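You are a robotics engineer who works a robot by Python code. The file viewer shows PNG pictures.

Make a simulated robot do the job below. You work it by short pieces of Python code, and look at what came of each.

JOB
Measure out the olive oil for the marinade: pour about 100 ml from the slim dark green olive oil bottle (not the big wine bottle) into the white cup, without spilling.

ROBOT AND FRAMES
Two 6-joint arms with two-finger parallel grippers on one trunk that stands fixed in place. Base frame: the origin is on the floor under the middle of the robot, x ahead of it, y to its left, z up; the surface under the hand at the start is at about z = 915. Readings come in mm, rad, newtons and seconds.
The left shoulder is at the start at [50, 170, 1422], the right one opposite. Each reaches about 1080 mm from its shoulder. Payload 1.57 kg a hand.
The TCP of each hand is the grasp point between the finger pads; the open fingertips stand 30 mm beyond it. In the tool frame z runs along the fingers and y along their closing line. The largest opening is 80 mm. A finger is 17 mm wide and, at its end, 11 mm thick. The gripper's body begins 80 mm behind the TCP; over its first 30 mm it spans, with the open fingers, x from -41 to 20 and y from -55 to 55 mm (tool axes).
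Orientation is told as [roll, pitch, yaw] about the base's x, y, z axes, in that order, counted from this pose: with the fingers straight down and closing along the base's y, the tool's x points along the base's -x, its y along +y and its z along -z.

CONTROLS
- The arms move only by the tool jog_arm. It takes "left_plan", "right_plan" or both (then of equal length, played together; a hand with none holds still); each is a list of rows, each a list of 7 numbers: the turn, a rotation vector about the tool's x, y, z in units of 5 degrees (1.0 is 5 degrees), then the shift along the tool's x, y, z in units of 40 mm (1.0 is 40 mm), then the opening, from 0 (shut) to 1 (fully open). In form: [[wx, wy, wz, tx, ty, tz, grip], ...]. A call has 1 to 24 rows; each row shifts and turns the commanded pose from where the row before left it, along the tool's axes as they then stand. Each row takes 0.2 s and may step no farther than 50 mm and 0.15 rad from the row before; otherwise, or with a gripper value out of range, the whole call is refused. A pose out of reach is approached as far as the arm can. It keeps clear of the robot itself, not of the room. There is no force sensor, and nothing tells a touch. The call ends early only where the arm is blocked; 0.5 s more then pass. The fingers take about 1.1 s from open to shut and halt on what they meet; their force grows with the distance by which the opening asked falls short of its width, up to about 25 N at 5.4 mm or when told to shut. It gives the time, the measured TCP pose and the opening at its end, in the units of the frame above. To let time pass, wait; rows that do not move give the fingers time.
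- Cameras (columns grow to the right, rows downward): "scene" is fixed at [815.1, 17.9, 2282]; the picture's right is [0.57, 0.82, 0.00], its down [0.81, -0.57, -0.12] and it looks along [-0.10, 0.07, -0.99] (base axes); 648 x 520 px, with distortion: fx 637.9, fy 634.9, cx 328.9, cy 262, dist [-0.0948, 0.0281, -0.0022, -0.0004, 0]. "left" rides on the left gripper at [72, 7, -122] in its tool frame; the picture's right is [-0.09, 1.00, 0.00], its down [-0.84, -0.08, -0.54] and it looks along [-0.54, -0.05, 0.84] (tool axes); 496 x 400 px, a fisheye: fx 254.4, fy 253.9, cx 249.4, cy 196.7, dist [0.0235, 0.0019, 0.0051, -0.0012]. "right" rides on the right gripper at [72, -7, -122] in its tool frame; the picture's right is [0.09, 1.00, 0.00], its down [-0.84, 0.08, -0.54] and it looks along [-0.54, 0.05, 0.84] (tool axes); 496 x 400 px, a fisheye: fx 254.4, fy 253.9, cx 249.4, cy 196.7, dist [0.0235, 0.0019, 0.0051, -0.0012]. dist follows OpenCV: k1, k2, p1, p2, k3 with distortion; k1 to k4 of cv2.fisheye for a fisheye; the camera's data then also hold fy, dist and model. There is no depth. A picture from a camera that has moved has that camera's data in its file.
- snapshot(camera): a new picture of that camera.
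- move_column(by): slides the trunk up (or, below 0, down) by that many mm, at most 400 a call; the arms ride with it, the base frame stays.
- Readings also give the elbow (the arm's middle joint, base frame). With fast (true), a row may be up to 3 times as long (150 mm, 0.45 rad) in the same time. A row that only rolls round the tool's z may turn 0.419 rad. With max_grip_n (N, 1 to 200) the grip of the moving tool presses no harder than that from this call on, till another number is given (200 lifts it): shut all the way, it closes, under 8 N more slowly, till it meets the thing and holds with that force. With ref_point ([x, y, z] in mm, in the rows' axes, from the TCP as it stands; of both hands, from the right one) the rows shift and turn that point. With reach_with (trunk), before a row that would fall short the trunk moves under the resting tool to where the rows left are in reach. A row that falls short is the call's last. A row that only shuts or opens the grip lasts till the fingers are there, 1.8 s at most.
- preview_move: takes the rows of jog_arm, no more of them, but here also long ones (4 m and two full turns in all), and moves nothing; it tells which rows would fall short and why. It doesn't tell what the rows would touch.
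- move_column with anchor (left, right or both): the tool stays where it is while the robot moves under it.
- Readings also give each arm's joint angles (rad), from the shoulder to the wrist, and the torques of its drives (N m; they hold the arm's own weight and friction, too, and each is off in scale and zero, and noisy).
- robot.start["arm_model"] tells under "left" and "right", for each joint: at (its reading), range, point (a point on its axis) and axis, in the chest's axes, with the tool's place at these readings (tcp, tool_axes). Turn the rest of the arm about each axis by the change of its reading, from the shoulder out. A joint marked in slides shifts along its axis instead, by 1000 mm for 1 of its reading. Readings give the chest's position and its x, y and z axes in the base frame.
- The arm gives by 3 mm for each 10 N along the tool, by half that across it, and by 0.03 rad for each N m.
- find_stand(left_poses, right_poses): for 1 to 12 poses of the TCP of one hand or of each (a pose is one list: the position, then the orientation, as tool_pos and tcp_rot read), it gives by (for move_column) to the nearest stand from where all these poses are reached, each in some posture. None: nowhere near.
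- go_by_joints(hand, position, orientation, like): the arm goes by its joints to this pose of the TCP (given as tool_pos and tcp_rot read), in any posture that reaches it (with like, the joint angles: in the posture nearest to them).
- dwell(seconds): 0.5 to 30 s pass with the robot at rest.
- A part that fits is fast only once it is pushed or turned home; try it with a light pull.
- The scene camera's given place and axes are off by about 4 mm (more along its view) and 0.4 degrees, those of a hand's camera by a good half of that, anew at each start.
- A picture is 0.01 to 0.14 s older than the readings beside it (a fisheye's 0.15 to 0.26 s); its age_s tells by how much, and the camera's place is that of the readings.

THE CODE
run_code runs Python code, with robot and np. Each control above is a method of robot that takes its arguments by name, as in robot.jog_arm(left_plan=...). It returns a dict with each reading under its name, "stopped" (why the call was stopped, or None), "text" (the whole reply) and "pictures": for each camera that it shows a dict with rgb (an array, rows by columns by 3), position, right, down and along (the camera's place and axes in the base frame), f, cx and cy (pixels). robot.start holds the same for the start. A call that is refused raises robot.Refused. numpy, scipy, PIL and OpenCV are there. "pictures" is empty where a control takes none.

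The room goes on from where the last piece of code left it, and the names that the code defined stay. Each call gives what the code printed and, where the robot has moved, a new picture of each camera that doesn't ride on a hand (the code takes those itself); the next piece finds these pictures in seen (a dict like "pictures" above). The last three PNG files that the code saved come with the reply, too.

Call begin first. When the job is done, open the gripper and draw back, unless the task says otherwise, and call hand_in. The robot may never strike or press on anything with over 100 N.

Request:
begin()

```text
The code runs in /workdir/runs/start0.
clock: 0.0
left_tool_pos: [643.3, 451.2, 1201.5]
left_tcp_rot: [-0.001, 0.001, 0.0]
left_finger_gap: 79.9
left_joint angles: [0.442, 0.0, 0.124, 0.133, 0.0, -1.571, -0.442]
left_joint torques: [-0.04, 0.07, 0.14, -0.07, 0.0, -0.02, -0.01]
left_elbow: [554.8, 405.0, 1420.9]
right_tool_pos: [750.6, -218.2, 1200.6]
right_tcp_rot: [0.0, -0.002, 0.0]
right_finger_gap: 79.8
right_joint angles: [0.07, 0.0, 0.136, 0.166, 0.0, -1.571, -0.07]
right_joint torques: [0.06, -0.02, -0.4, -0.01, -0.02, -0.03, 0.01]
right_elbow: [648.6, -211.8, 1420.7]
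trunk travel left (down, up): [-927.0, 43.0]
chest position: [1.0, -0.0, 1420.9]
chest axes: [[1.0, 0.0, -0.0007], [0.0, 1.0, -0.0003], [0.0007, 0.0003, 1.0]]
at 0 s; pictures: scene
```

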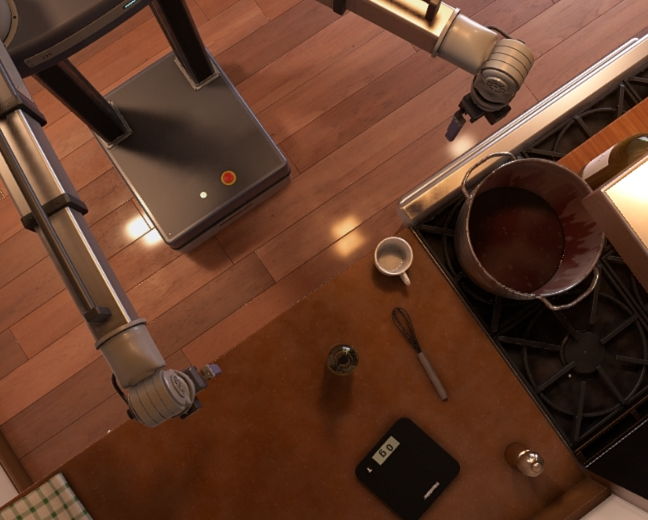

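```python
from PIL import Image
import cv2, json
print(robot.start.keys())
print(robot.start['arm_model'])
print(robot.start['text'])
def save(p,name,scale=2):
    im=Image.fromarray(p['rgb']); im=im.resize((im.width*scale,im.height*scale),Image.LANCZOS); im.save(name)
for c in ['left','right','scene']:
    r=robot.snapshot(camera=c)
    p=r['pictures'][c]
    print({k:v for k,v in p.items() if k!='rgb'})
    save(p,c+'.png')
```

```text
dict_keys(['stopped', 'text', 'clock', 'left_tool_pos', 'left_tcp_rot', 'left_finger_gap', 'left_joint angles', 'left_joint torques', 'left_elbow', 'right_tool_pos', 'right_tcp_rot', 'right_finger_gap', 'right_joint angles', 'right_joint torques', 'right_elbow', 'trunk travel left (down, up)', 'chest position', 'chest axes', 'pictures', 'arm_model'])
{'left': {'at': [0.44209, 0.0, 0.12462, 0.13247, 0.0, -1.5708, -0.44209], 'range': [[-1.8675, 1.8675], [0.0, 0.0], [0.0, 0.24435], [0.0, 0.24435], [-2.86234, 2.86234], [-2.00713, 2.00713], [-3.00197, 3.00197]], 'point': [[49.1, 169.6, -109.2], [49.0, 169.5, 0.8], [414.7, 342.7, 1.1], [552.6, 407.9, 1.2], [552.6, 407.9, 1.2], [642.9, 450.7, 1.3], [643.0, 450.7, -63.7]], 'axis': [[-0.0007, -0.0003, 1.0], [0.0, 0.0, 0.0], [0.9038, 0.4279, 0.0008], [0.9038, 0.4279, 0.0008], [-0.9038, -0.4279, -0.0008], [0.4279, -0.9038, -0.0001], [-0.0006, -0.0004, 1.0]], 'slides': [False, False, True, True, False, False, False], 'tcp': [643.1, 450.8, -218.7], 'tool_axes': [[-1.0, 0.0, -0.0006], [0.0, 1.0, 0.0004], [0.0006, 0.0004, -1.0]]}, 'right': {'at': [0.07051, 0.0, 0.13579, 0.16581, 0.0, -1.5708, -0.07051], 'range': [[-1.8675, 1.8675], [0.0, 0.0], [0.0, 0.24435], [0.0, 0.24435], [-2.86234, 2.86234], [-2.00713, 2.00713], [-3.00197, 3.00197]], 'point': [[49.1, -170.4, -109.3], [49.0, -170.5, 0.7], [463.8, -199.7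, 0.9], [649.2, -212.8, 1.1], [649.2, -212.8, 1.1], [748.9, -219.8, 1.1], [749.0, -219.8, -63.9]], 'axis': [[0.0007, 0.0003, -1.0], [0.0, 0.0, 0.0], [0.9975, -0.0704, 0.0007], [0.9975, -0.0704, 0.0007], [0.9975, -0.0704, 0.0007], [-0.0704, -0.9975, -0.0003], [0.0007, 0.0003, -1.0]], 'slides': [False, False, True, True, False, False, False], 'tcp': [749.1, -219.8, -218.9], 'tool_axes': [[-1.0, 0.0, -0.0007], [0.0, 1.0, 0.0003], [0.0007, 0.0003, -1.0]]}}
clock: 0.0
left_tool_pos: [643.3, 451.2, 1201.5]
left_tcp_rot: [-0.001, 0.001, 0.0]
left_finger_gap: 79.9
left_joint angles: [0.442, 0.0, 0.124, 0.133, 0.0, -1.571, -0.442]
left_joint torques: [-0.04, 0.07, 0.14, -0.07, 0.0, -0.02, -0.01]
left_elbow: [554.8, 405.0, 1420.9]
right_tool_pos: [750.6, -218.2, 1200.6]
right_tcp_rot: [0.0, -0.002, 0.0]
right_finger_gap: 79.8
right_joint angles: [0.07, 0.0, 0.136, 0.166, 0.0, -1.571, -0.07]
right_joint torques: [0.06, -0.02, -0.4, -0.01, -0.02, -0.03, 0.01]
right_elbow: [648.6, -211.8, 1420.7]
trunk travel left (down, up): [-927.0, 43.0]
chest position: [1.0, -0.0, 1420.9]
chest axes: [[1.0, 0.0, -0.0007], [0.0, 1.0, -0.0003], [0.0007, 0.0003, 1.0]]
{'position': array([ 572.6,  458.5, 1323.1]), 'right': array([ 9.400e-02,  9.955e-01, -8.000e-04]), 'down': array([ 0.8364, -0.0785,  0.5424]), 'along': array([ 0.54  , -0.0516, -0.8401]), 'f': 254.4, 'cx': 249.4, 'cy': 196.7, 'fy': 253.9, 'dist': array([ 0.0235,  0.0019,  0.0051, -0.0012]), 'model': 'fisheye', 'age_s': 0.172}
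{'position': array([ 677.6, -225.2, 1322.2]), 'right': array([-9.200e-02,  9.957e-01, -1.000e-04]), 'down': array([0.8382, 0.0775, 0.5399]), 'along': array([ 0.5376,  0.0496, -0.8418]), 'f': 254.4, 'cx': 249.4, 'cy': 196.7, 'fy': 253.9, 'dist': array([ 0.0235,  0.0019,  0.0051, -0.0012]), 'model': 'fisheye', 'age_s': 0.179}
{'position': array([ 815.1,   17.9, 2282. ]), 'right': array([0.573 , 0.8195, 0.    ]), 'down': array([ 0.8133, -0.5687, -0.123 ]), 'along': array([-0.1008,  0.0705, -0.9924]), 'f': 637.9, 'cx': 328.9, 'cy': 262.0, 'fy': 634.9, 'dist': array([-0.0948,  0.0281, -0.0022, -0.0004,  0.    ]), 'model': 'radial', 'age_s': 0.017}
at 0 s; pictures: left.png, right.png, scene.png
```

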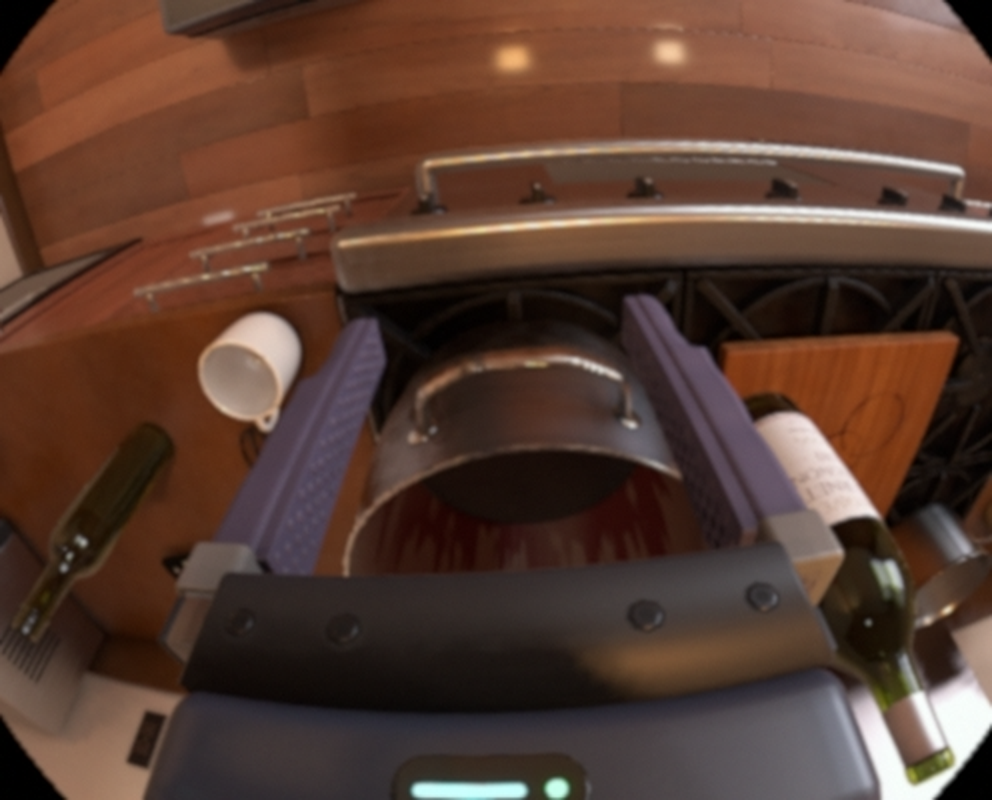

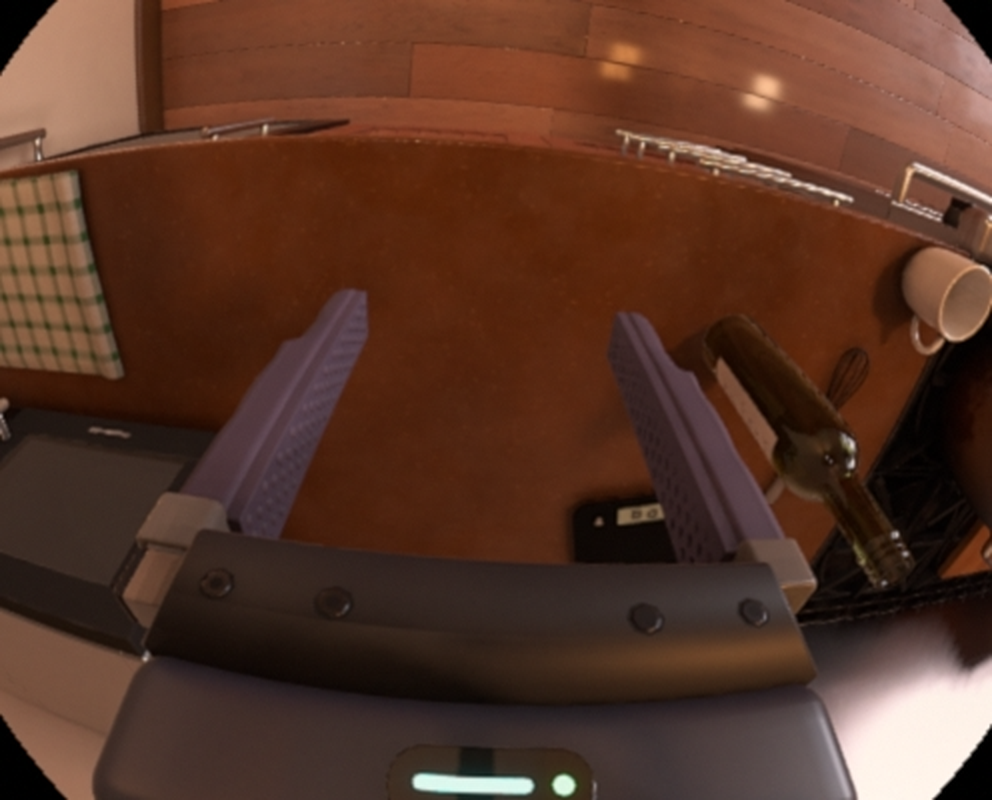

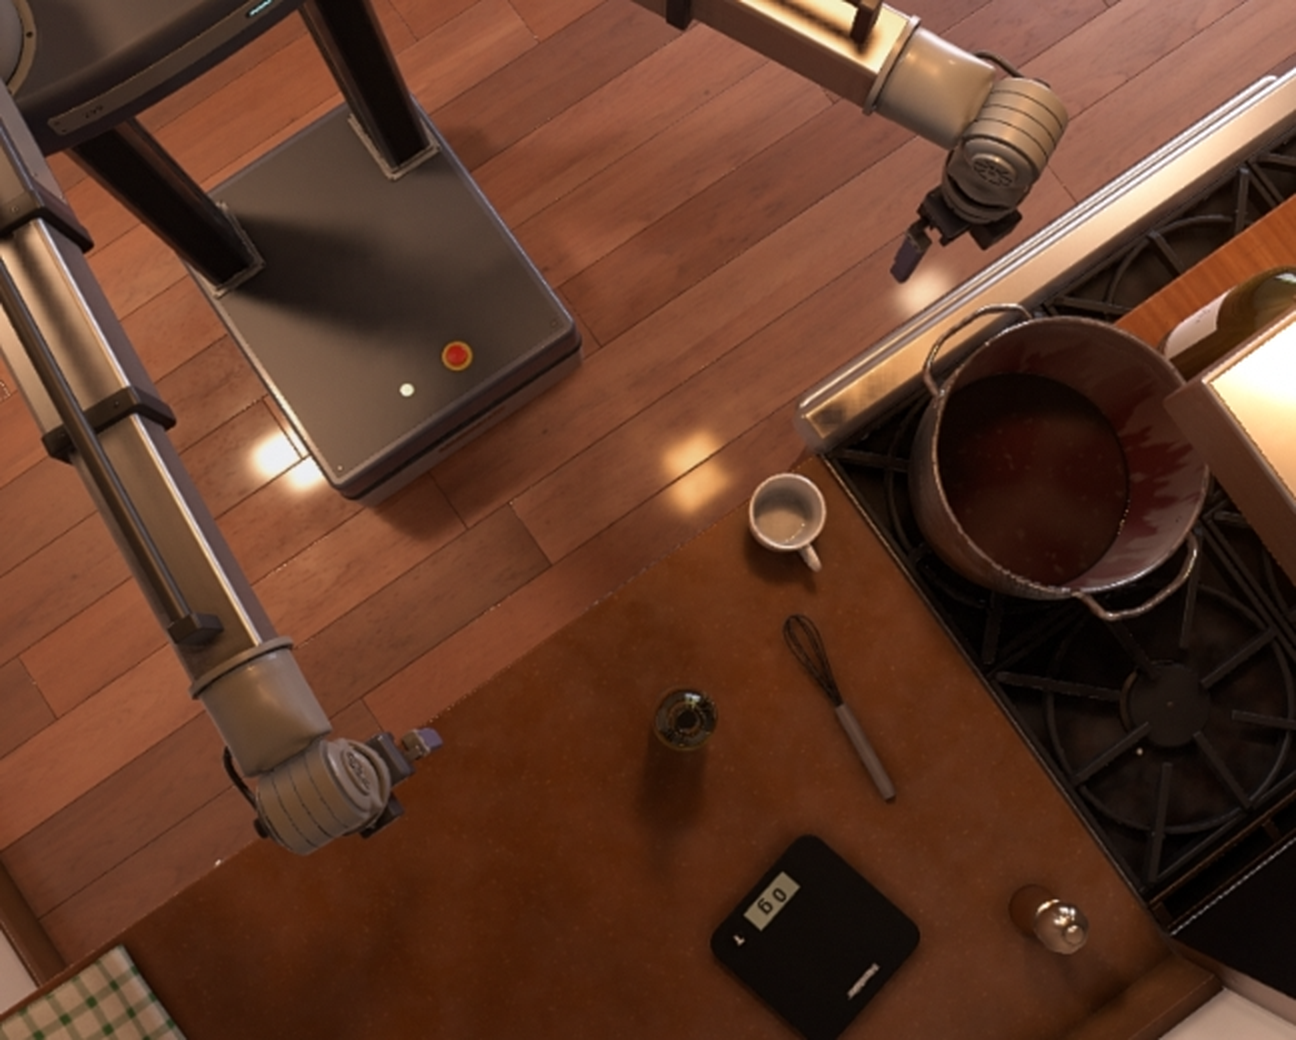

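```python
from scipy.spatial.transform import Rotation as Rot
from scipy.optimize import least_squares
np.set_printoptions(precision=3,suppress=True,linewidth=160)
def K(p): return np.array([[p['f'],0,p['cx']],[0,p['fy'],p['cy']],[0,0,1.]])
def Rc(p): return np.stack([p['right'],p['down'],p['along']],1)
def ray(p,u,v):
    pt=np.array([[[u,v]]],float)
    if p['model']=='fisheye': q=cv2.fisheye.undistortPoints(pt,K(p),np.array(p['dist'],float))[0,0]
    else: q=cv2.undistortPoints(pt,K(p),np.array(p['dist'],float))[0,0]
    d=Rc(p)@np.array([q[0],q[1],1]); return np.array(p['position'],float),d/np.linalg.norm(d)
def onz(p,u,v,z):
    o,d=ray(p,u,v); return o+d*(z-o[2])/d[2]
def proj(p,X):
    X=np.atleast_2d(np.array(X,float)); Y=(X-p['position'])@Rc(p)
    if p['model']=='fisheye':
        r=np.hypot(Y[:,0],Y[:,1]); th=np.arctan2(r,Y[:,2]); k=p['dist']
        td=th*(1+k[0]*th**2+k[1]*th**4+k[2]*th**6+k[3]*th**8)
        return np.stack([p['cx']+p['f']*td*Y[:,0]/np.maximum(r,1e-9),p['cy']+p['fy']*td*Y[:,1]/np.maximum(r,1e-9)],1)
    return cv2.projectPoints(Y,np.zeros(3),np.zeros(3),K(p),np.array(p['dist'],float))[0][:,0]
def tri(rays):
    A=np.zeros((3,3));b=np.zeros(3)
    for o,d in rays:
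        M=np.eye(3)-np.outer(d,d);A+=M;b+=M@o
    x=np.linalg.solve(A,b); return x,[np.linalg.norm(np.cross(x-o,d)) for o,d in rays]
def snap(c):
    return robot.snapshot(camera=c)['pictures'][c]
def crop(p,box,name,s=6,gamma=1.0):
    a=p['rgb'] if isinstance(p,dict) else p
    a=(255*(a/255.)**gamma).astype(np.uint8)
    im=Image.fromarray(a).crop(box); im=im.resize((im.width*s,im.height*s),Image.BICUBIC); im.save(name)
S0=snap('scene');L0=snap('left');R0=snap('right')
for n,(u,v,z) in dict(cuprim=(393.5,256,1000),bottle=(343.5,359.5,1150),bottleb=(343.5,359.5,915),edge1=(215,362,915),edge2=(405,229,915),stove=(575,455,915),sc1=(403,416,935),sc2=(461,468,935),sc3=(354,472,935),disp=(386,450,935),wh1=(397,308,915),wh2=(445,399,915),mill=(531,463,1030),pot=(535,229,1130),towel=(61,473,915),back=(585,468,915)).items():
    print(n,onz(S0,u,v,z))
print('bottle top',tri([ray(S0,344,360),ray(R0,447,286),ray(L0,13,316)]))
print('cup rim',tri([ray(S0,393.5,256),ray(R0,484,152),ray(L0,120,191)]))
print('bottle base',tri([ray(R0,367,172),ray(L0,76,222)]))
crop(S0,(310,210,490,520),'a.png',4,0.7)
crop(R0,(330,110,496,320),'b.png',5,0.7)
crop(L0,(0,140,170,340),'c.png',5,0.7)
```

```text
cuprim [ 749.934  223.469 1000.   ]
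bottle [ 857.267   19.797 1150.   ]
bottleb [866.021  20.191 915.   ]
edge1 [ 714.128 -207.504  915.   ]
edge2 [711.615 292.402 915.   ]
stove [1318.383  305.758  915.   ]
sc1 [1032.873   53.916  935.   ]
sc2 [1190.744   90.024  935.   ]
sc3 [1068.583  -95.93   935.   ]
disp [1069.762  -15.646  935.   ]
wh1 [841.816 177.435 915.   ]
wh2 [1058.645  148.124  915.   ]
mill [1236.892  201.714 1030.   ]
pot [ 866.197  447.541 1130.   ]
towel [ 723.01  -613.655  915.   ]
back [1353.498  307.072  915.   ]
bottle top (array([ 860.314,   18.905, 1192.017]), [np.float64(3.5817211924336183), np.float64(2.9659254219872357), np.float64(3.2083083904116543)])
cup rim (array([751.71 , 224.316, 989.739]), [np.float64(2.419856007900941), np.float64(2.01590358656566), np.float64(3.201458985625418)])
bottle base (array([860.67 ,  15.077, 921.554]), [np.float64(2.5735582740740295), np.float64(2.573558274074007)])
at 0 s; pictures: a.png, b.png, c.png
```

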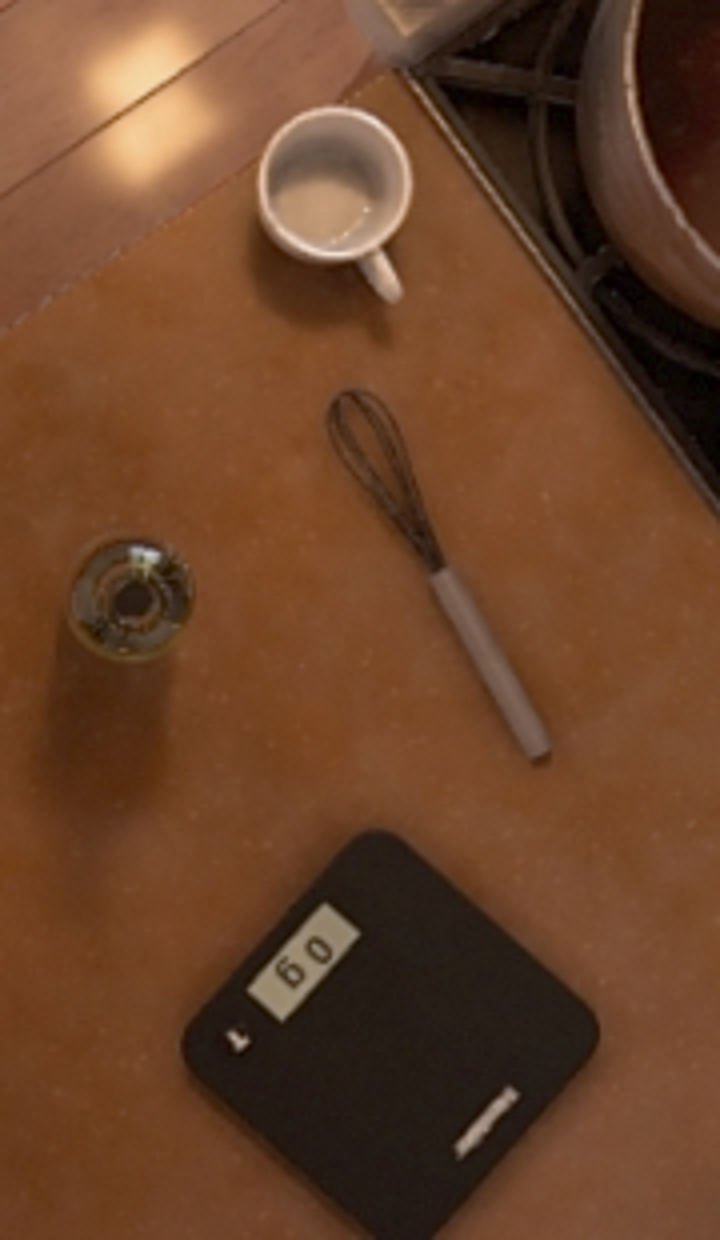

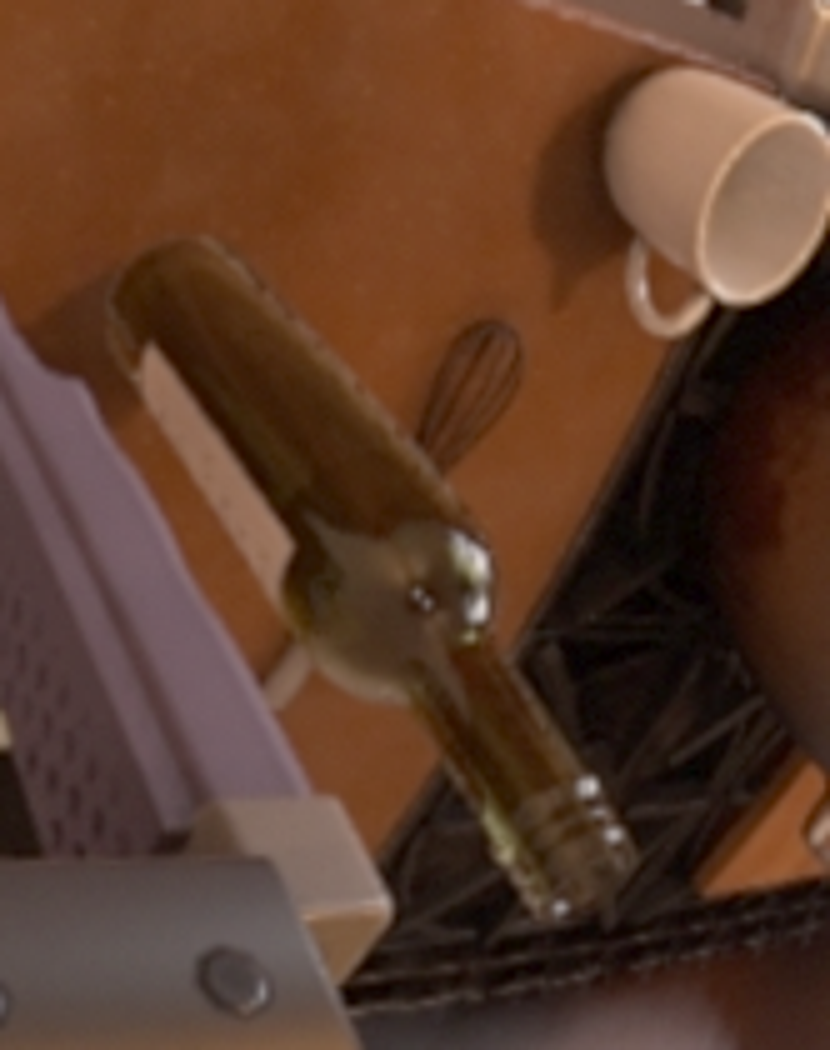

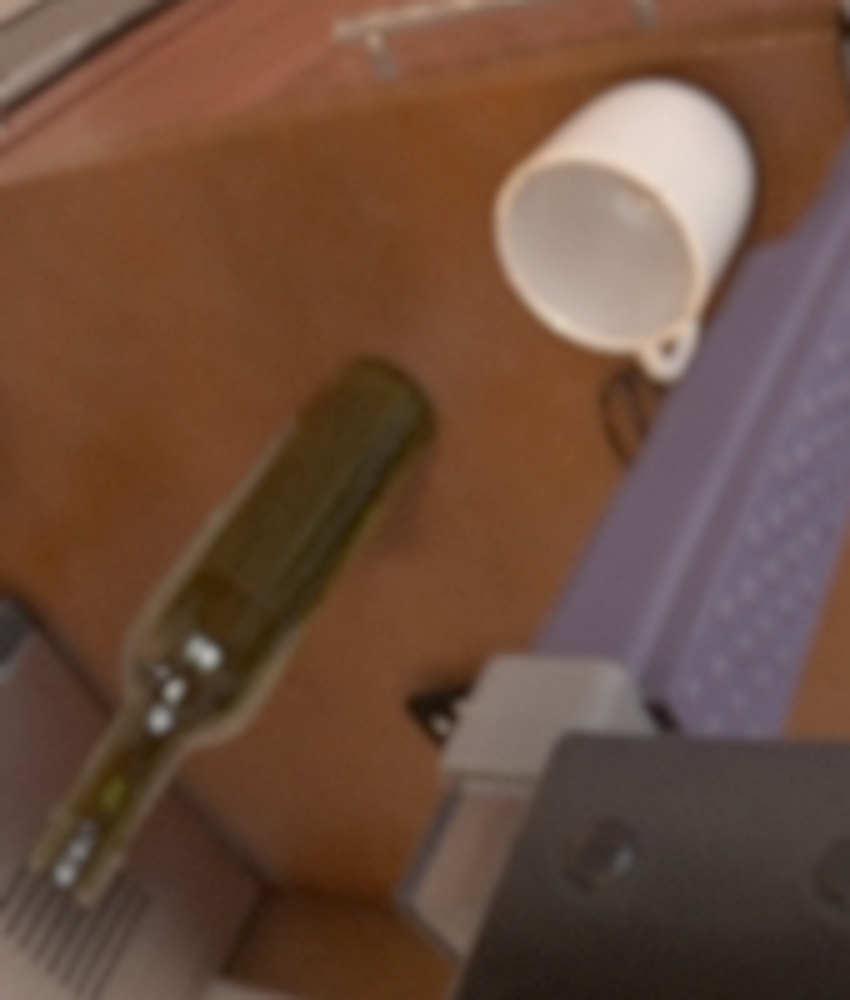

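```python
print(robot.preview_move(right_plan=[[0,0,0,0,0,0.5,1]]*10)['text'])
print(robot.preview_move(right_plan=[[0,0,0,0,0,-0.5,1]]*10)['text'])
print(robot.preview_move(right_plan=[[0,1,0,0,0,0,1]]*10)['text'])
print([m for m in dir(robot) if not m.startswith('_')])
```

```text
right hand would fall short: row 1, 2, 3, 4, 5, 6, 7, 8, 9, 10 (row 1: the arm can't take that pose from this posture; short by 20.0 mm and 0.0 rad; the last pose is in reach with the trunk moved by -200.0 mm; with reach_with the robot looks for a place from which the rows are in reach)
right hand would fall short: row 1, 2, 3, 4, 5, 6, 7, 8, 9, 10 (row 1: the arm can't take that pose from this posture; short by 20.0 mm and 0.0 rad; no clear posture reaches the last pose from here; with reach_with the robot looks for a place from which the rows are in reach)
right hand would fall short: row 6, 7, 8, 9, 10 (row 6: the arm can't take that pose from this posture; short by 1.0 mm and 0.07 rad; no clear posture reaches the last pose from here; with reach_with the robot looks for a place from which the rows are in reach)
['Refused', 'start']
at 0 s; pictures: scene
```

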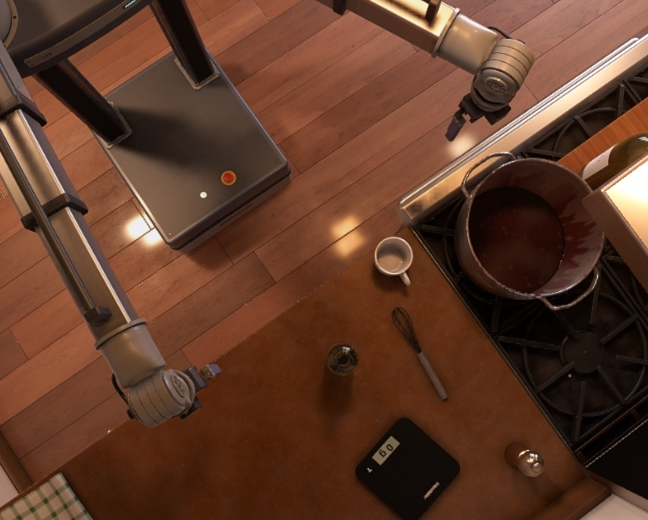

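```python
def Rx(a): return Rot.from_rotvec([a,0,0]).as_matrix()
def Ry(a): return Rot.from_rotvec([0,a,0]).as_matrix()
def Rz(a): return Rot.from_rotvec([0,0,a]).as_matrix()
D=np.diag([-1.,1,-1])
def rpy2R(r): return Rot.from_euler('xyz',r).as_matrix()@D
def R2rpy(R): return Rot.from_matrix(R@D).as_euler('xyz')
SG={'right':1,'left':-1}; SH={'right':np.array([50.,-170.4]),'left':np.array([50.,169.6])}
RAD0=400.5
st=dict(robot.start)
def upd(r):
    global st
    for k,v in r.items():
        if k not in('pictures',): st[k]=v
    return r
def getq(h):
    j=st[h+'_joint angles']; return np.array([j[0],RAD0+1000*(j[2]+j[3]),j[4],j[5],j[6]])
def fk(h,q,zc=None):
    if zc is None: zc=st['chest position'][2]
    s=SG[h]; a=-s*q[0]
    W=np.array([*(SH[h]+q[1]*np.array([np.cos(a),np.sin(a)])),zc])
    R=Rz(a)@Rx(s*q[2])@Ry(-q[3])@Ry(np.pi/2)@Rz(s*q[4])
    return W+220*R[:,2],R
def wrap(a): return (a+np.pi)%(2*np.pi)-np.pi
def ik(h,p,R,like=None,allsol=False):
    s=SG[h]; W=np.array(p)-220*R[:,2]; d=W[:2]-SH[h]; a=np.arctan2(d[1],d[0]); r=np.hypot(*d)
    M=Rz(-a)@R; z=M[:,2]; sols=[]
    for sg in (-1,1):
        q5=sg*np.arccos(np.clip(z[0],-1,1))
        q4=np.arctan2(-z[1]*sg,z[2]*sg)
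        N=(Rx(q4)@Ry(-q5)@Ry(np.pi/2)).T@M; q6=np.arctan2(N[1,0],N[0,0])
        q=np.array([-s*a,r,s*q4,q5,s*q6])
        sols.append(q)
    if allsol: return sols,W[2]
    if like is None: like=getq(h)
    sols.sort(key=lambda q:(not okq(q),np.abs(q[2:]-like[2:]).sum()))
    return sols[0],W[2]
def okq(q): return abs(q[0])<1.86 and 402<=q[1]<=888 and abs(q[2])<2.85 and abs(q[3])<2.0 and abs(q[4])<2.99
def pose(h): return np.array(st[h+'_tool_pos'],float),rpy2R(st[h+'_tcp_rot'])
for h in SG:
    p,R=fk(h,getq(h)); print(h,getq(h),p,R2rpy(R),ik(h,*pose(h)))
grip={'left':1.0,'right':1.0}
def rows_from(poses,g):
    rows=[]
    for (p0,R0_),(p1,R1) in zip(poses[:-1],poses[1:]):
        w=Rot.from_matrix(R0_.T@R1).as_rotvec()/np.radians(5); t=R0_.T@(p1-p0)/40
        rows.append([*map(float,w),*map(float,t),float(g)])
    return rows
def jpath(h,q1,step=25,rstep=0.1,n=None,q0=None,smooth=True):
    if q0 is None: q0=getq(h)
    q1=np.array(q1,float)
    if n is None:
        P=[fk(h,q0+(q1-q0)*t) for t in np.linspace(0,1,41)]
        dl=max(np.linalg.norm(a[0]-b[0]) for a,b in zip(P[:-1],P[1:]))*40
        dr=max(Rot.from_matrix(a[1].T@b[1]).magnitude() for a,b in zip(P[:-1],P[1:]))*40
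        n=max(2,int(np.ceil(max(dl/step,dr/rstep)*(1.57 if smooth else 1))))
    ts=np.linspace(0,1,n+1)
    if smooth: ts=(1-np.cos(np.pi*ts))/2
    return [fk(h,q0+(q1-q0)*t) for t in ts]
def show():
    for h in SG: print(h,np.array(st[h+'_tool_pos']),np.array(st[h+'_tcp_rot']),'gap',st[h+'_finger_gap'],'q',getq(h),'tau',st[h+'_joint torques'])
    print('chest',st['chest position'],'t',st['clock'],'stopped',st['stopped'])
def play(h,rows,**kw):
    for i in range(0,len(rows),24):
        r=upd(robot.jog_arm(**{h+'_plan':rows[i:i+24]},**kw))
        if r['stopped']: print('STOPPED',r['stopped']); return False
    return True
def goq(h,q1,**kw):
    assert okq(q1),q1
    return play(h,rows_from(jpath(h,q1,**kw),grip[h]))
def col(by):
    r=upd(robot.move_column(by=float(by)))
    if r['stopped']: print('STOPPED',r['stopped'])
rows=rows_from(jpath('left',[0.442,450,0,-1.571,-0.442]),1); print(len(rows)); print(robot.preview_move(left_plan=rows)['text'])
rows=rows_from(jpath('right',[0.07,450,0,-0.8,0],step=45,rstep=.14),1); print(len(rows)); print(robot.preview_move(right_plan=rows)['text'])
```

```text
right [  0.07  702.5     0.     -1.571  -0.07 ] [ 750.735 -219.532 1200.9  ] [0. 0. 0.] (array([  0.068, 701.79 ,   0.   ,  -1.569,  -0.068]), np.float64(1420.5995600001465))
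left [  0.442 657.5     0.     -1.571  -0.442] [ 644.272  450.825 1200.9  ] [-0.  0. -0.] (array([  0.443, 657.03 ,   0.   ,  -1.572,  -0.443]), np.float64(1421.4997800000733))
14
every row is in reach
9
every row is in reach
at 0 s; pictures: scene
```

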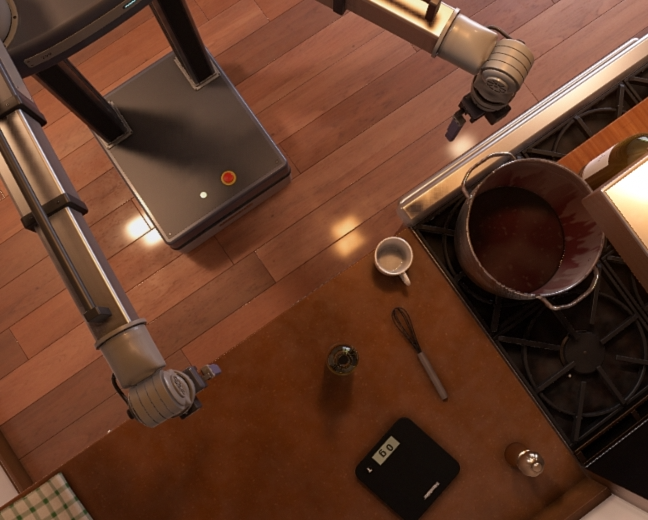

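```python
goq('left',[0.442,500,0,-1.571,-0.442]); 
goq('left',[0.08,520,0,-1.571,-0.08]); 
goq('right',[0.07,450,0,-1.571,-0.07])
goq('left',[0.08,720,0,-1.571,-0.08]); show()
robot.dwell(seconds=0.5)
L1=snap('left'); save(L1,'a.png')
```

```text
right [ 497.5 -201.3 1201.3] [0. 0. 0.] gap 79.8 q [  0.07  448.5     0.     -1.571  -0.07 ] tau [0.04, 0.0, -0.01, 0.0, 0.0, -0.03, 0.0]
left [ 767.6  229.1 1200.5] [-0.001  0.003  0.   ] gap 79.9 q [  0.082 719.5     0.     -1.571  -0.082] tau [0.58, 0.05, -0.37, -0.38, 0.0, -0.01, -0.06]
chest [0.4, -0.3, 1421.8] t 13.0 stopped None
at 14 s; pictures: scene, a.png
```

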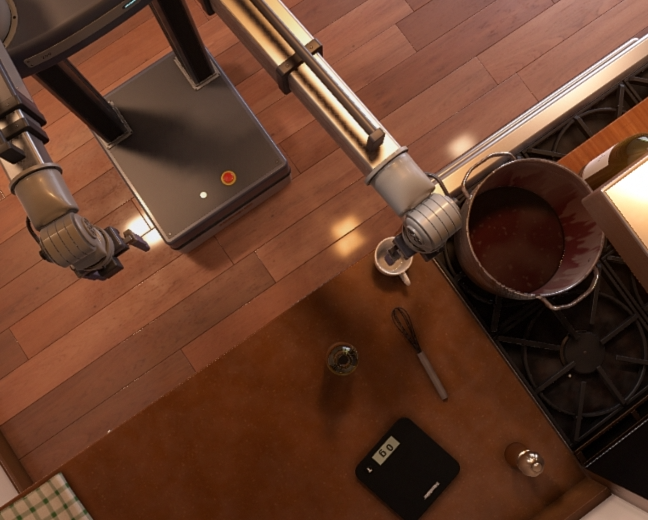

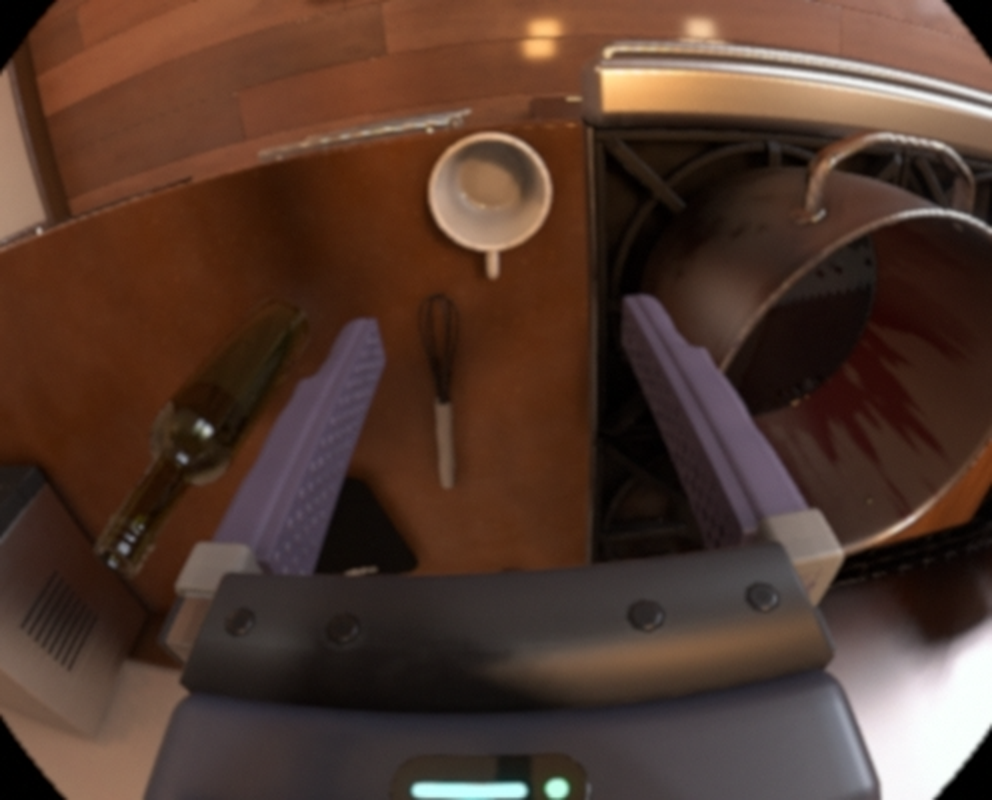

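```python
def circ(c,r,z,n=180):
    t=np.linspace(0,2*np.pi,n,endpoint=False); return np.stack([c[0]+r*np.cos(t),c[1]+r*np.sin(t),np.full(n,z)],1)
def fitcirc(obs,x0):
    def res(x):
        out=[]
        for p,pts in obs:
            for u,v in pts:
                X=onz(p,u,v,x[2]); out.append(np.hypot(*(X[:2]-x[:2]))-x[3])
        return out
    s=least_squares(res,x0); return s.x,np.std(s.fun)
h2=lambda pts:[((u+.5)/2-.5,(v+.5)/2-.5) for u,v in pts]
print('pot',fitcirc([(S0,h2([(935,450),(1060,318),(1050,594),(975,550),(1205,500),(960,370)])),(L1,h2([(725,365),(800,270),(900,216),(900,527),(960,213)])),(L0,h2([(348,560),(400,490),(520,450),(660,465)]))],[866,447,1130,135]))
print('cup',fitcirc([(S0,h2([(749,513),(826,513),(787,473),(787,552)])),(L1,h2([(428,192),(552,192),(490,132),(490,253)])),(L0,h2([(199,370),(279,395),(230,343),(250,422)]))],[751,224,990,38]))
print('pot handle',tri([ray(S0,*h2([(975,310)])[0]),ray(L1,*h2([(900,135)])[0]),ray(L0,*h2([(520,355)])[0])]))
goq('left',[0.08,450,0,-1.571,-0.08]); goq('left',[0.7,420,0,-1.571,-0.08])
goq('right',[-0.5,450,0,-1.571,0.5]); goq('right',[-0.5,800,0,-1.571,0.5]); show()
R1=snap('right'); save(R1,'a.png')
```

```text
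pot (array([ 866.672,  456.331, 1118.604,  130.423]), np.float64(2.0778787064947215))
cup (array([751.606, 224.82 , 997.178,  39.101]), np.float64(1.5516778439394507))
pot handle (array([ 701.107,  462.826, 1082.855]), [np.float64(14.13023423857609), np.float64(9.476040859693981), np.float64(5.987470097605171)])
right [ 751.8  215.4 1200.3] [-0.001  0.     0.   ] gap 79.8 q [ -0.501 799.5     0.     -1.571   0.501] tau [0.29, 0.0, -0.24, -0.24, -0.01, 0.01, 0.0]
left [ 370.6  440.4 1201.2] [-0.006  0.004  0.62 ] gap 79.9 q [  0.703 419.5     0.003  -1.574  -0.082] tau [-0.01, 0.07, -0.02, -0.07, 0.01, -0.01, 0.0]
chest [0.7, 1.2, 1421.5] t 30.1 stopped None
at 30 s; pictures: scene, a.png
```

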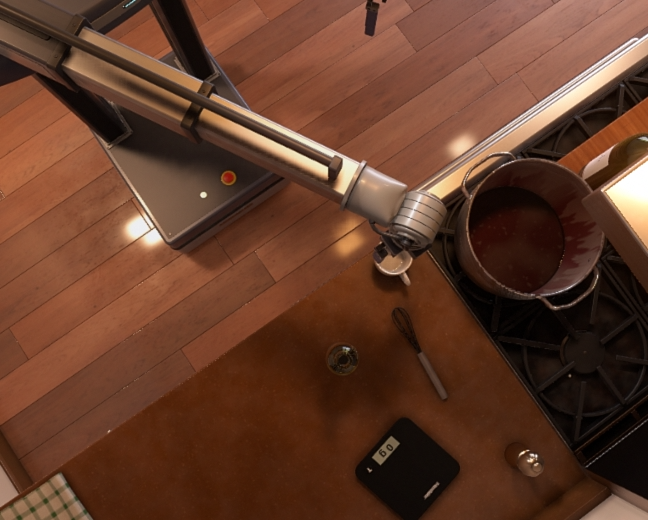

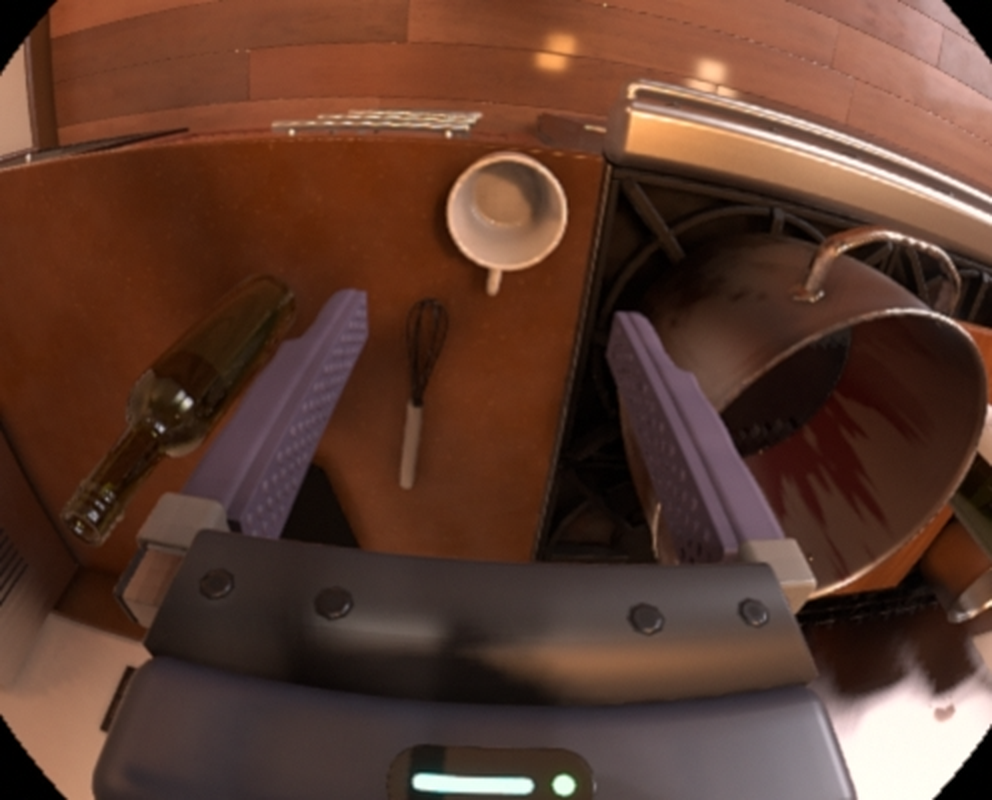

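```python
def gopose(h,p,R,like=None,**kw):
    q,zw=ik(h,p,R,like); 
    assert abs(zw-st['chest position'][2])<3,(zw,st['chest position'])
    return goq(h,q,**kw)
def goxy(h,x,y,R=None,**kw):
    p,Rr=fk(h,getq(h)); R=Rr if R is None else R
    z=st['chest position'][2]+220*R[2,2]
    return gopose(h,[x,y,z],R,**kw)
def rest(t=0.6): upd(robot.dwell(seconds=t))
col(-140); rest(); show()
R2=snap('right')
goxy('right',800,215,D); rest(); R3=snap('right')
goxy('right',690,215,D); rest(); R4=snap('right')
def cropat(p,X,half,name,s=6,gamma=1.0,draw=None):
    u,v=proj(p,X)[0]; box=(int(u-half),int(v-half),int(u-half)+2*half,int(v-half)+2*half)
    a=(255*(p['rgb']/255.)**gamma).astype(np.uint8)
    im=np.array(Image.fromarray(a).crop(box).resize((2*half*s,2*half*s),Image.BICUBIC))
    if draw is not None:
        for i,P in enumerate(draw):
            for uu,vv in proj(p,P):
                cv2.circle(im,(int(round((uu-box[0]+.5)*s-.5)),int(round((vv-box[1]+.5)*s-.5))),1,[(0,255,0),(0,255,255),(255,0,255),(255,255,0),(0,80,255)][i%5],-1)
    if name: Image.fromarray(im).save(name)
    return box,im
for p,n in((R2,'a.png'),(R3,'b.png'),(R4,'c.png')): print(p['position'],cropat(p,[751,224,980],75,n)[0])
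```

```text
right [ 750.8  214.7 1060.9] [-0.001  0.     0.   ] gap 79.8 q [ -0.501 799.5     0.     -1.571   0.501] tau [0.16, 0.0, -0.21, -0.02, 0.0, -0.03, 0.0]
left [ 370.6  440.8 1060.9] [-0.006  0.004  0.62 ] gap 79.9 q [  0.703 419.5     0.003  -1.574  -0.084] tau [-0.05, 0.08, -0.23, -0.43, 0.01, -0.02, -0.01]
chest [0.5, 0.8, 1281.9] t 32.8 stopped None
[ 677.9  210.  1182.3] (183, 65, 333, 215)
[ 728.1  208.7 1182.8] (191, 6, 341, 156)
[ 616.4  210.6 1183.9] (175, 125, 325, 275)
at 38 s; pictures: scene, a.png, b.png, c.png
```

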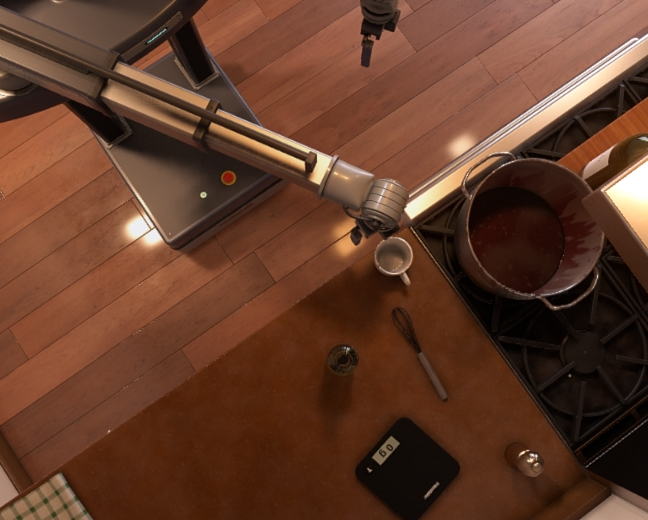

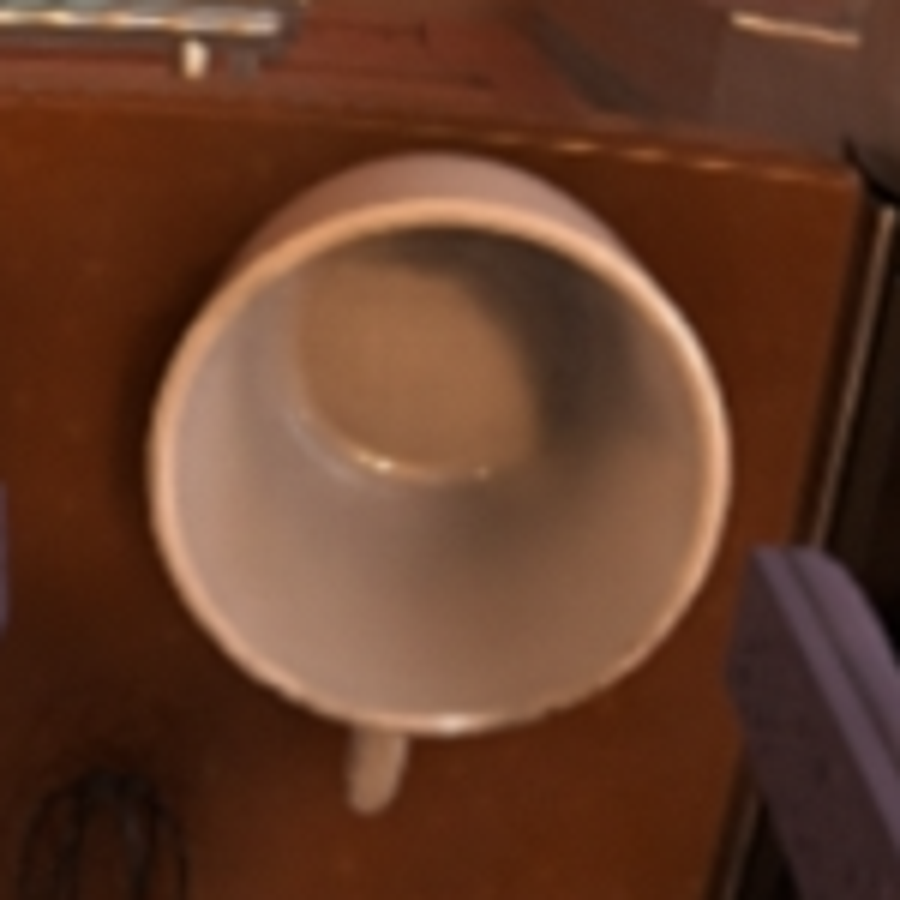

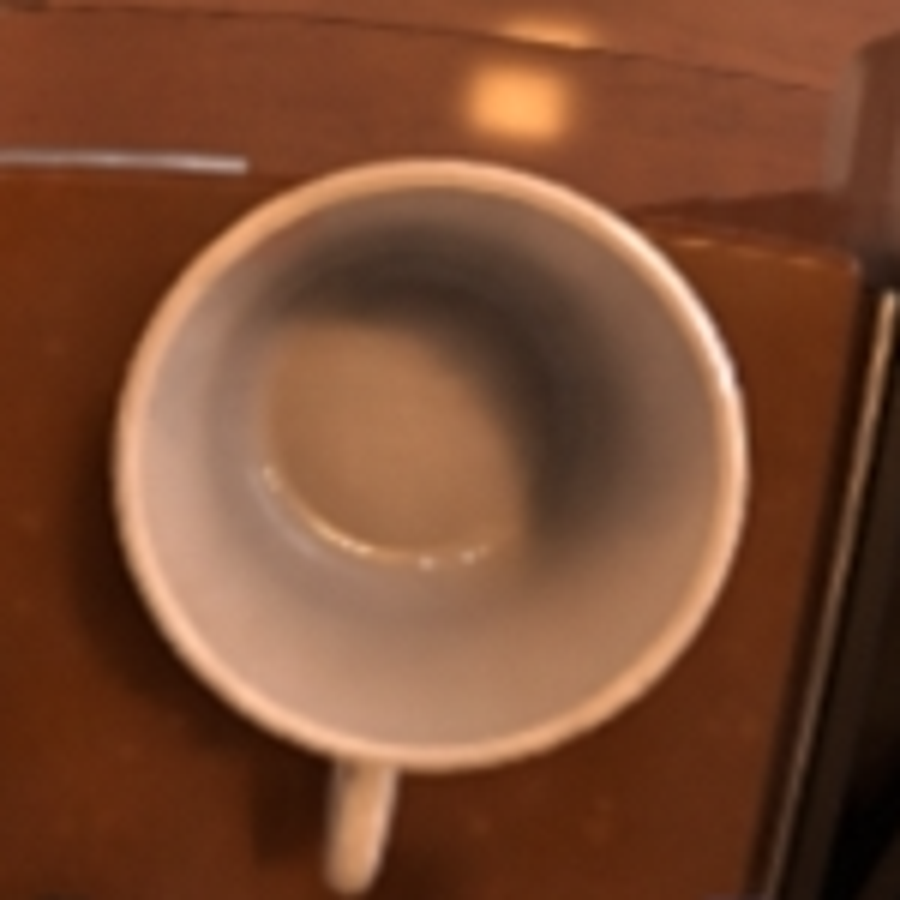

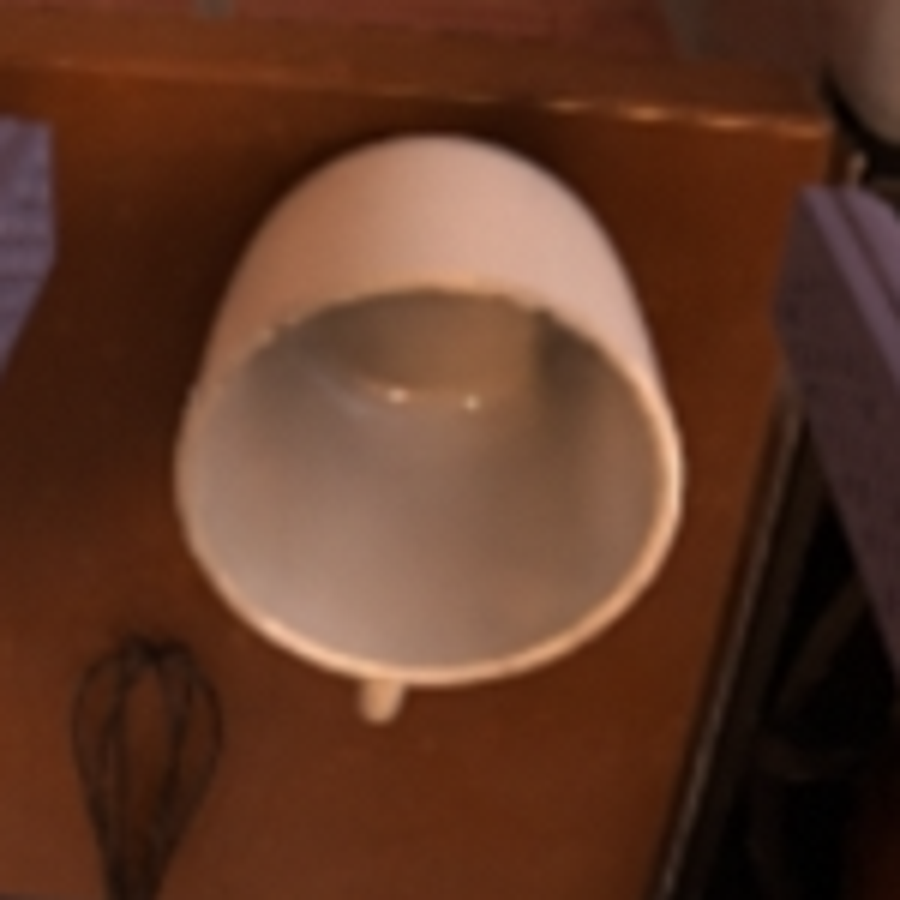

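```python
def c2(box,pts,s=6): return [(box[0]+(u+.5)/s-.5,box[1]+(v+.5)/s-.5) for u,v in pts]
b2=(183,65);b3=(191,6);b4=(175,125)
print('outer rim',fitcirc([(R2,c2(b2,[(149,465),(731,470),(445,198),(445,737)])),(R3,c2(b3,[(113,465),(749,465),(435,158),(435,773)])),(R4,c2(b4,[(174,475),(684,485),(435,687)]))],[751,224,990,38]))
print('inner rim',fitcirc([(R2,c2(b2,[(177,465),(703,470),(445,226),(445,712)])),(R3,c2(b3,[(143,465),(719,465),(435,188),(435,745)])),(R4,c2(b4,[(196,475),(660,485),(435,289),(435,668)]))],[751,224,990,38]))
print('bottom',fitcirc([(R2,c2(b2,[(298,350),(378,463),(483,472),(543,410),(310,415)])),(R3,c2(b3,[(262,420),(270,473),(350,545),(428,563),(470,556),(530,490),(380,318)])),(R4,c2(b4,[(397,394),(471,403),(345,365)]))],[751,224,925,25]))
goq('right',[-0.5,420,0,-1.571,0.5]); goq('right',[-0.48,420,0,-0.35,0])
col(-200); rest(); show()
R5=snap('right'); save(R5,'a.png')
```

```text
outer rim (array([752.488, 220.977, 989.804,  39.574]), np.float64(0.7876502355447359))
inner rim (array([752.496, 220.911, 988.993,  35.914]), np.float64(0.810686726448454))
bottom (array([755.479, 220.789, 920.61 ,  22.501]), np.float64(1.175821037762098))
right [ 603.7  120.2 1006. ] [-0.005 -1.222  0.485] gap 79.8 q [ -0.483 418.5    -0.012  -0.349   0.01 ] tau [0.18, 0.01, 0.29, 0.02, -0.01, 0.79, -0.01]
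left [369.8 440.6 860.9] [-0.006  0.004  0.62 ] gap 79.9 q [  0.703 419.5     0.003  -1.574  -0.084] tau [-0.08, 0.08, -0.08, -0.19, 0.0, -0.01, -0.01]
chest [0.0, 0.7, 1080.8] t 50.2 stopped None
at 50 s; pictures: scene, a.png
```

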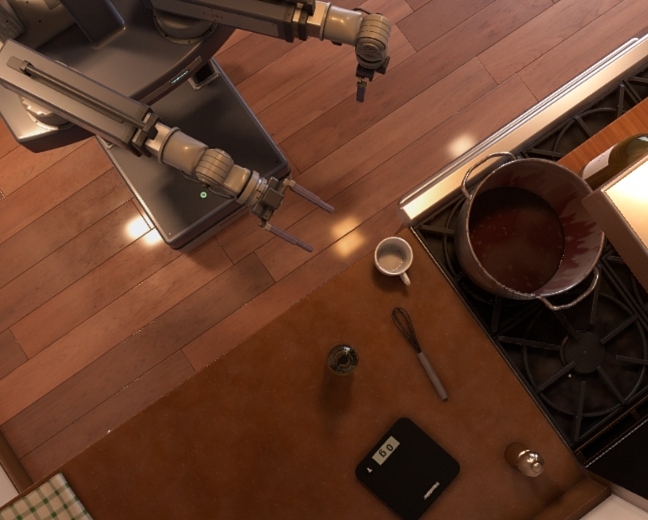

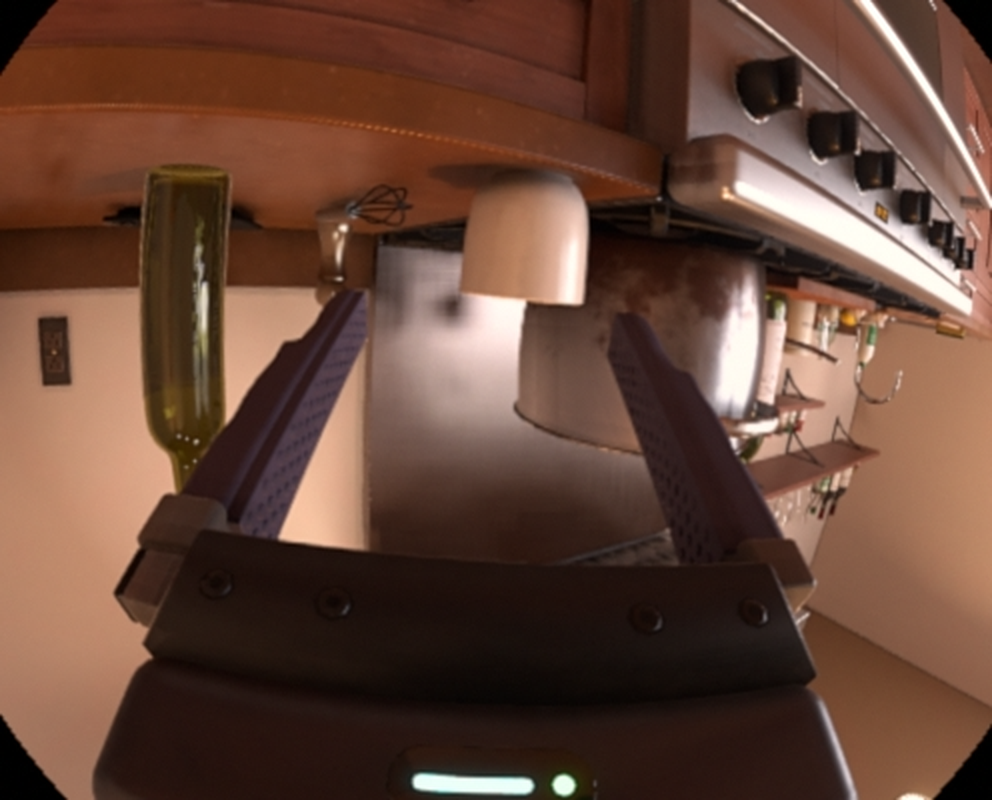

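```python
goq('right',[-0.49,495,0,-0.35,0]); rest(); R6=snap('right')
goq('right',[-0.49,440,0,-0.35,0]);goq('right',[-0.228,440,0,-0.2,0]); rest(); R7=snap('right')
goq('right',[-0.228,520,0,-0.1,0]); rest(); R8=snap('right'); show()
CUP=np.array([752.5,221.])
print(cropat(R6,[*CUP,952],60,'a.png',8,draw=[circ(CUP,39.6,990,60),circ(CUP,25,915,40)])[0])
print(cropat(R7,[860,18,1040],115,'b.png',4,0.7)[0])
print(cropat(R8,[860,18,1040],130,'c.png',4,0.7)[0])
```

```text
right [ 770.7   -3.2 1060.3] [-0.014 -1.472  0.243] gap 79.8 q [ -0.225 520.5     0.049  -0.098  -0.051] tau [0.23, -0.02, 0.25, -0.15, 0.01, 0.85, -0.02]
left [369.9 440.6 860.8] [-0.006  0.004  0.62 ] gap 79.9 q [  0.703 419.5     0.003  -1.574  -0.084] tau [-0.12, 0.09, -0.07, -0.16, 0.01, -0.02, -0.01]
chest [0.2, 0.6, 1080.8] t 59.7 stopped None
(206, 52, 326, 172)
(130, 26, 360, 256)
(121, -7, 381, 253)
at 60 s; pictures: scene, a.png, b.png, c.png
```

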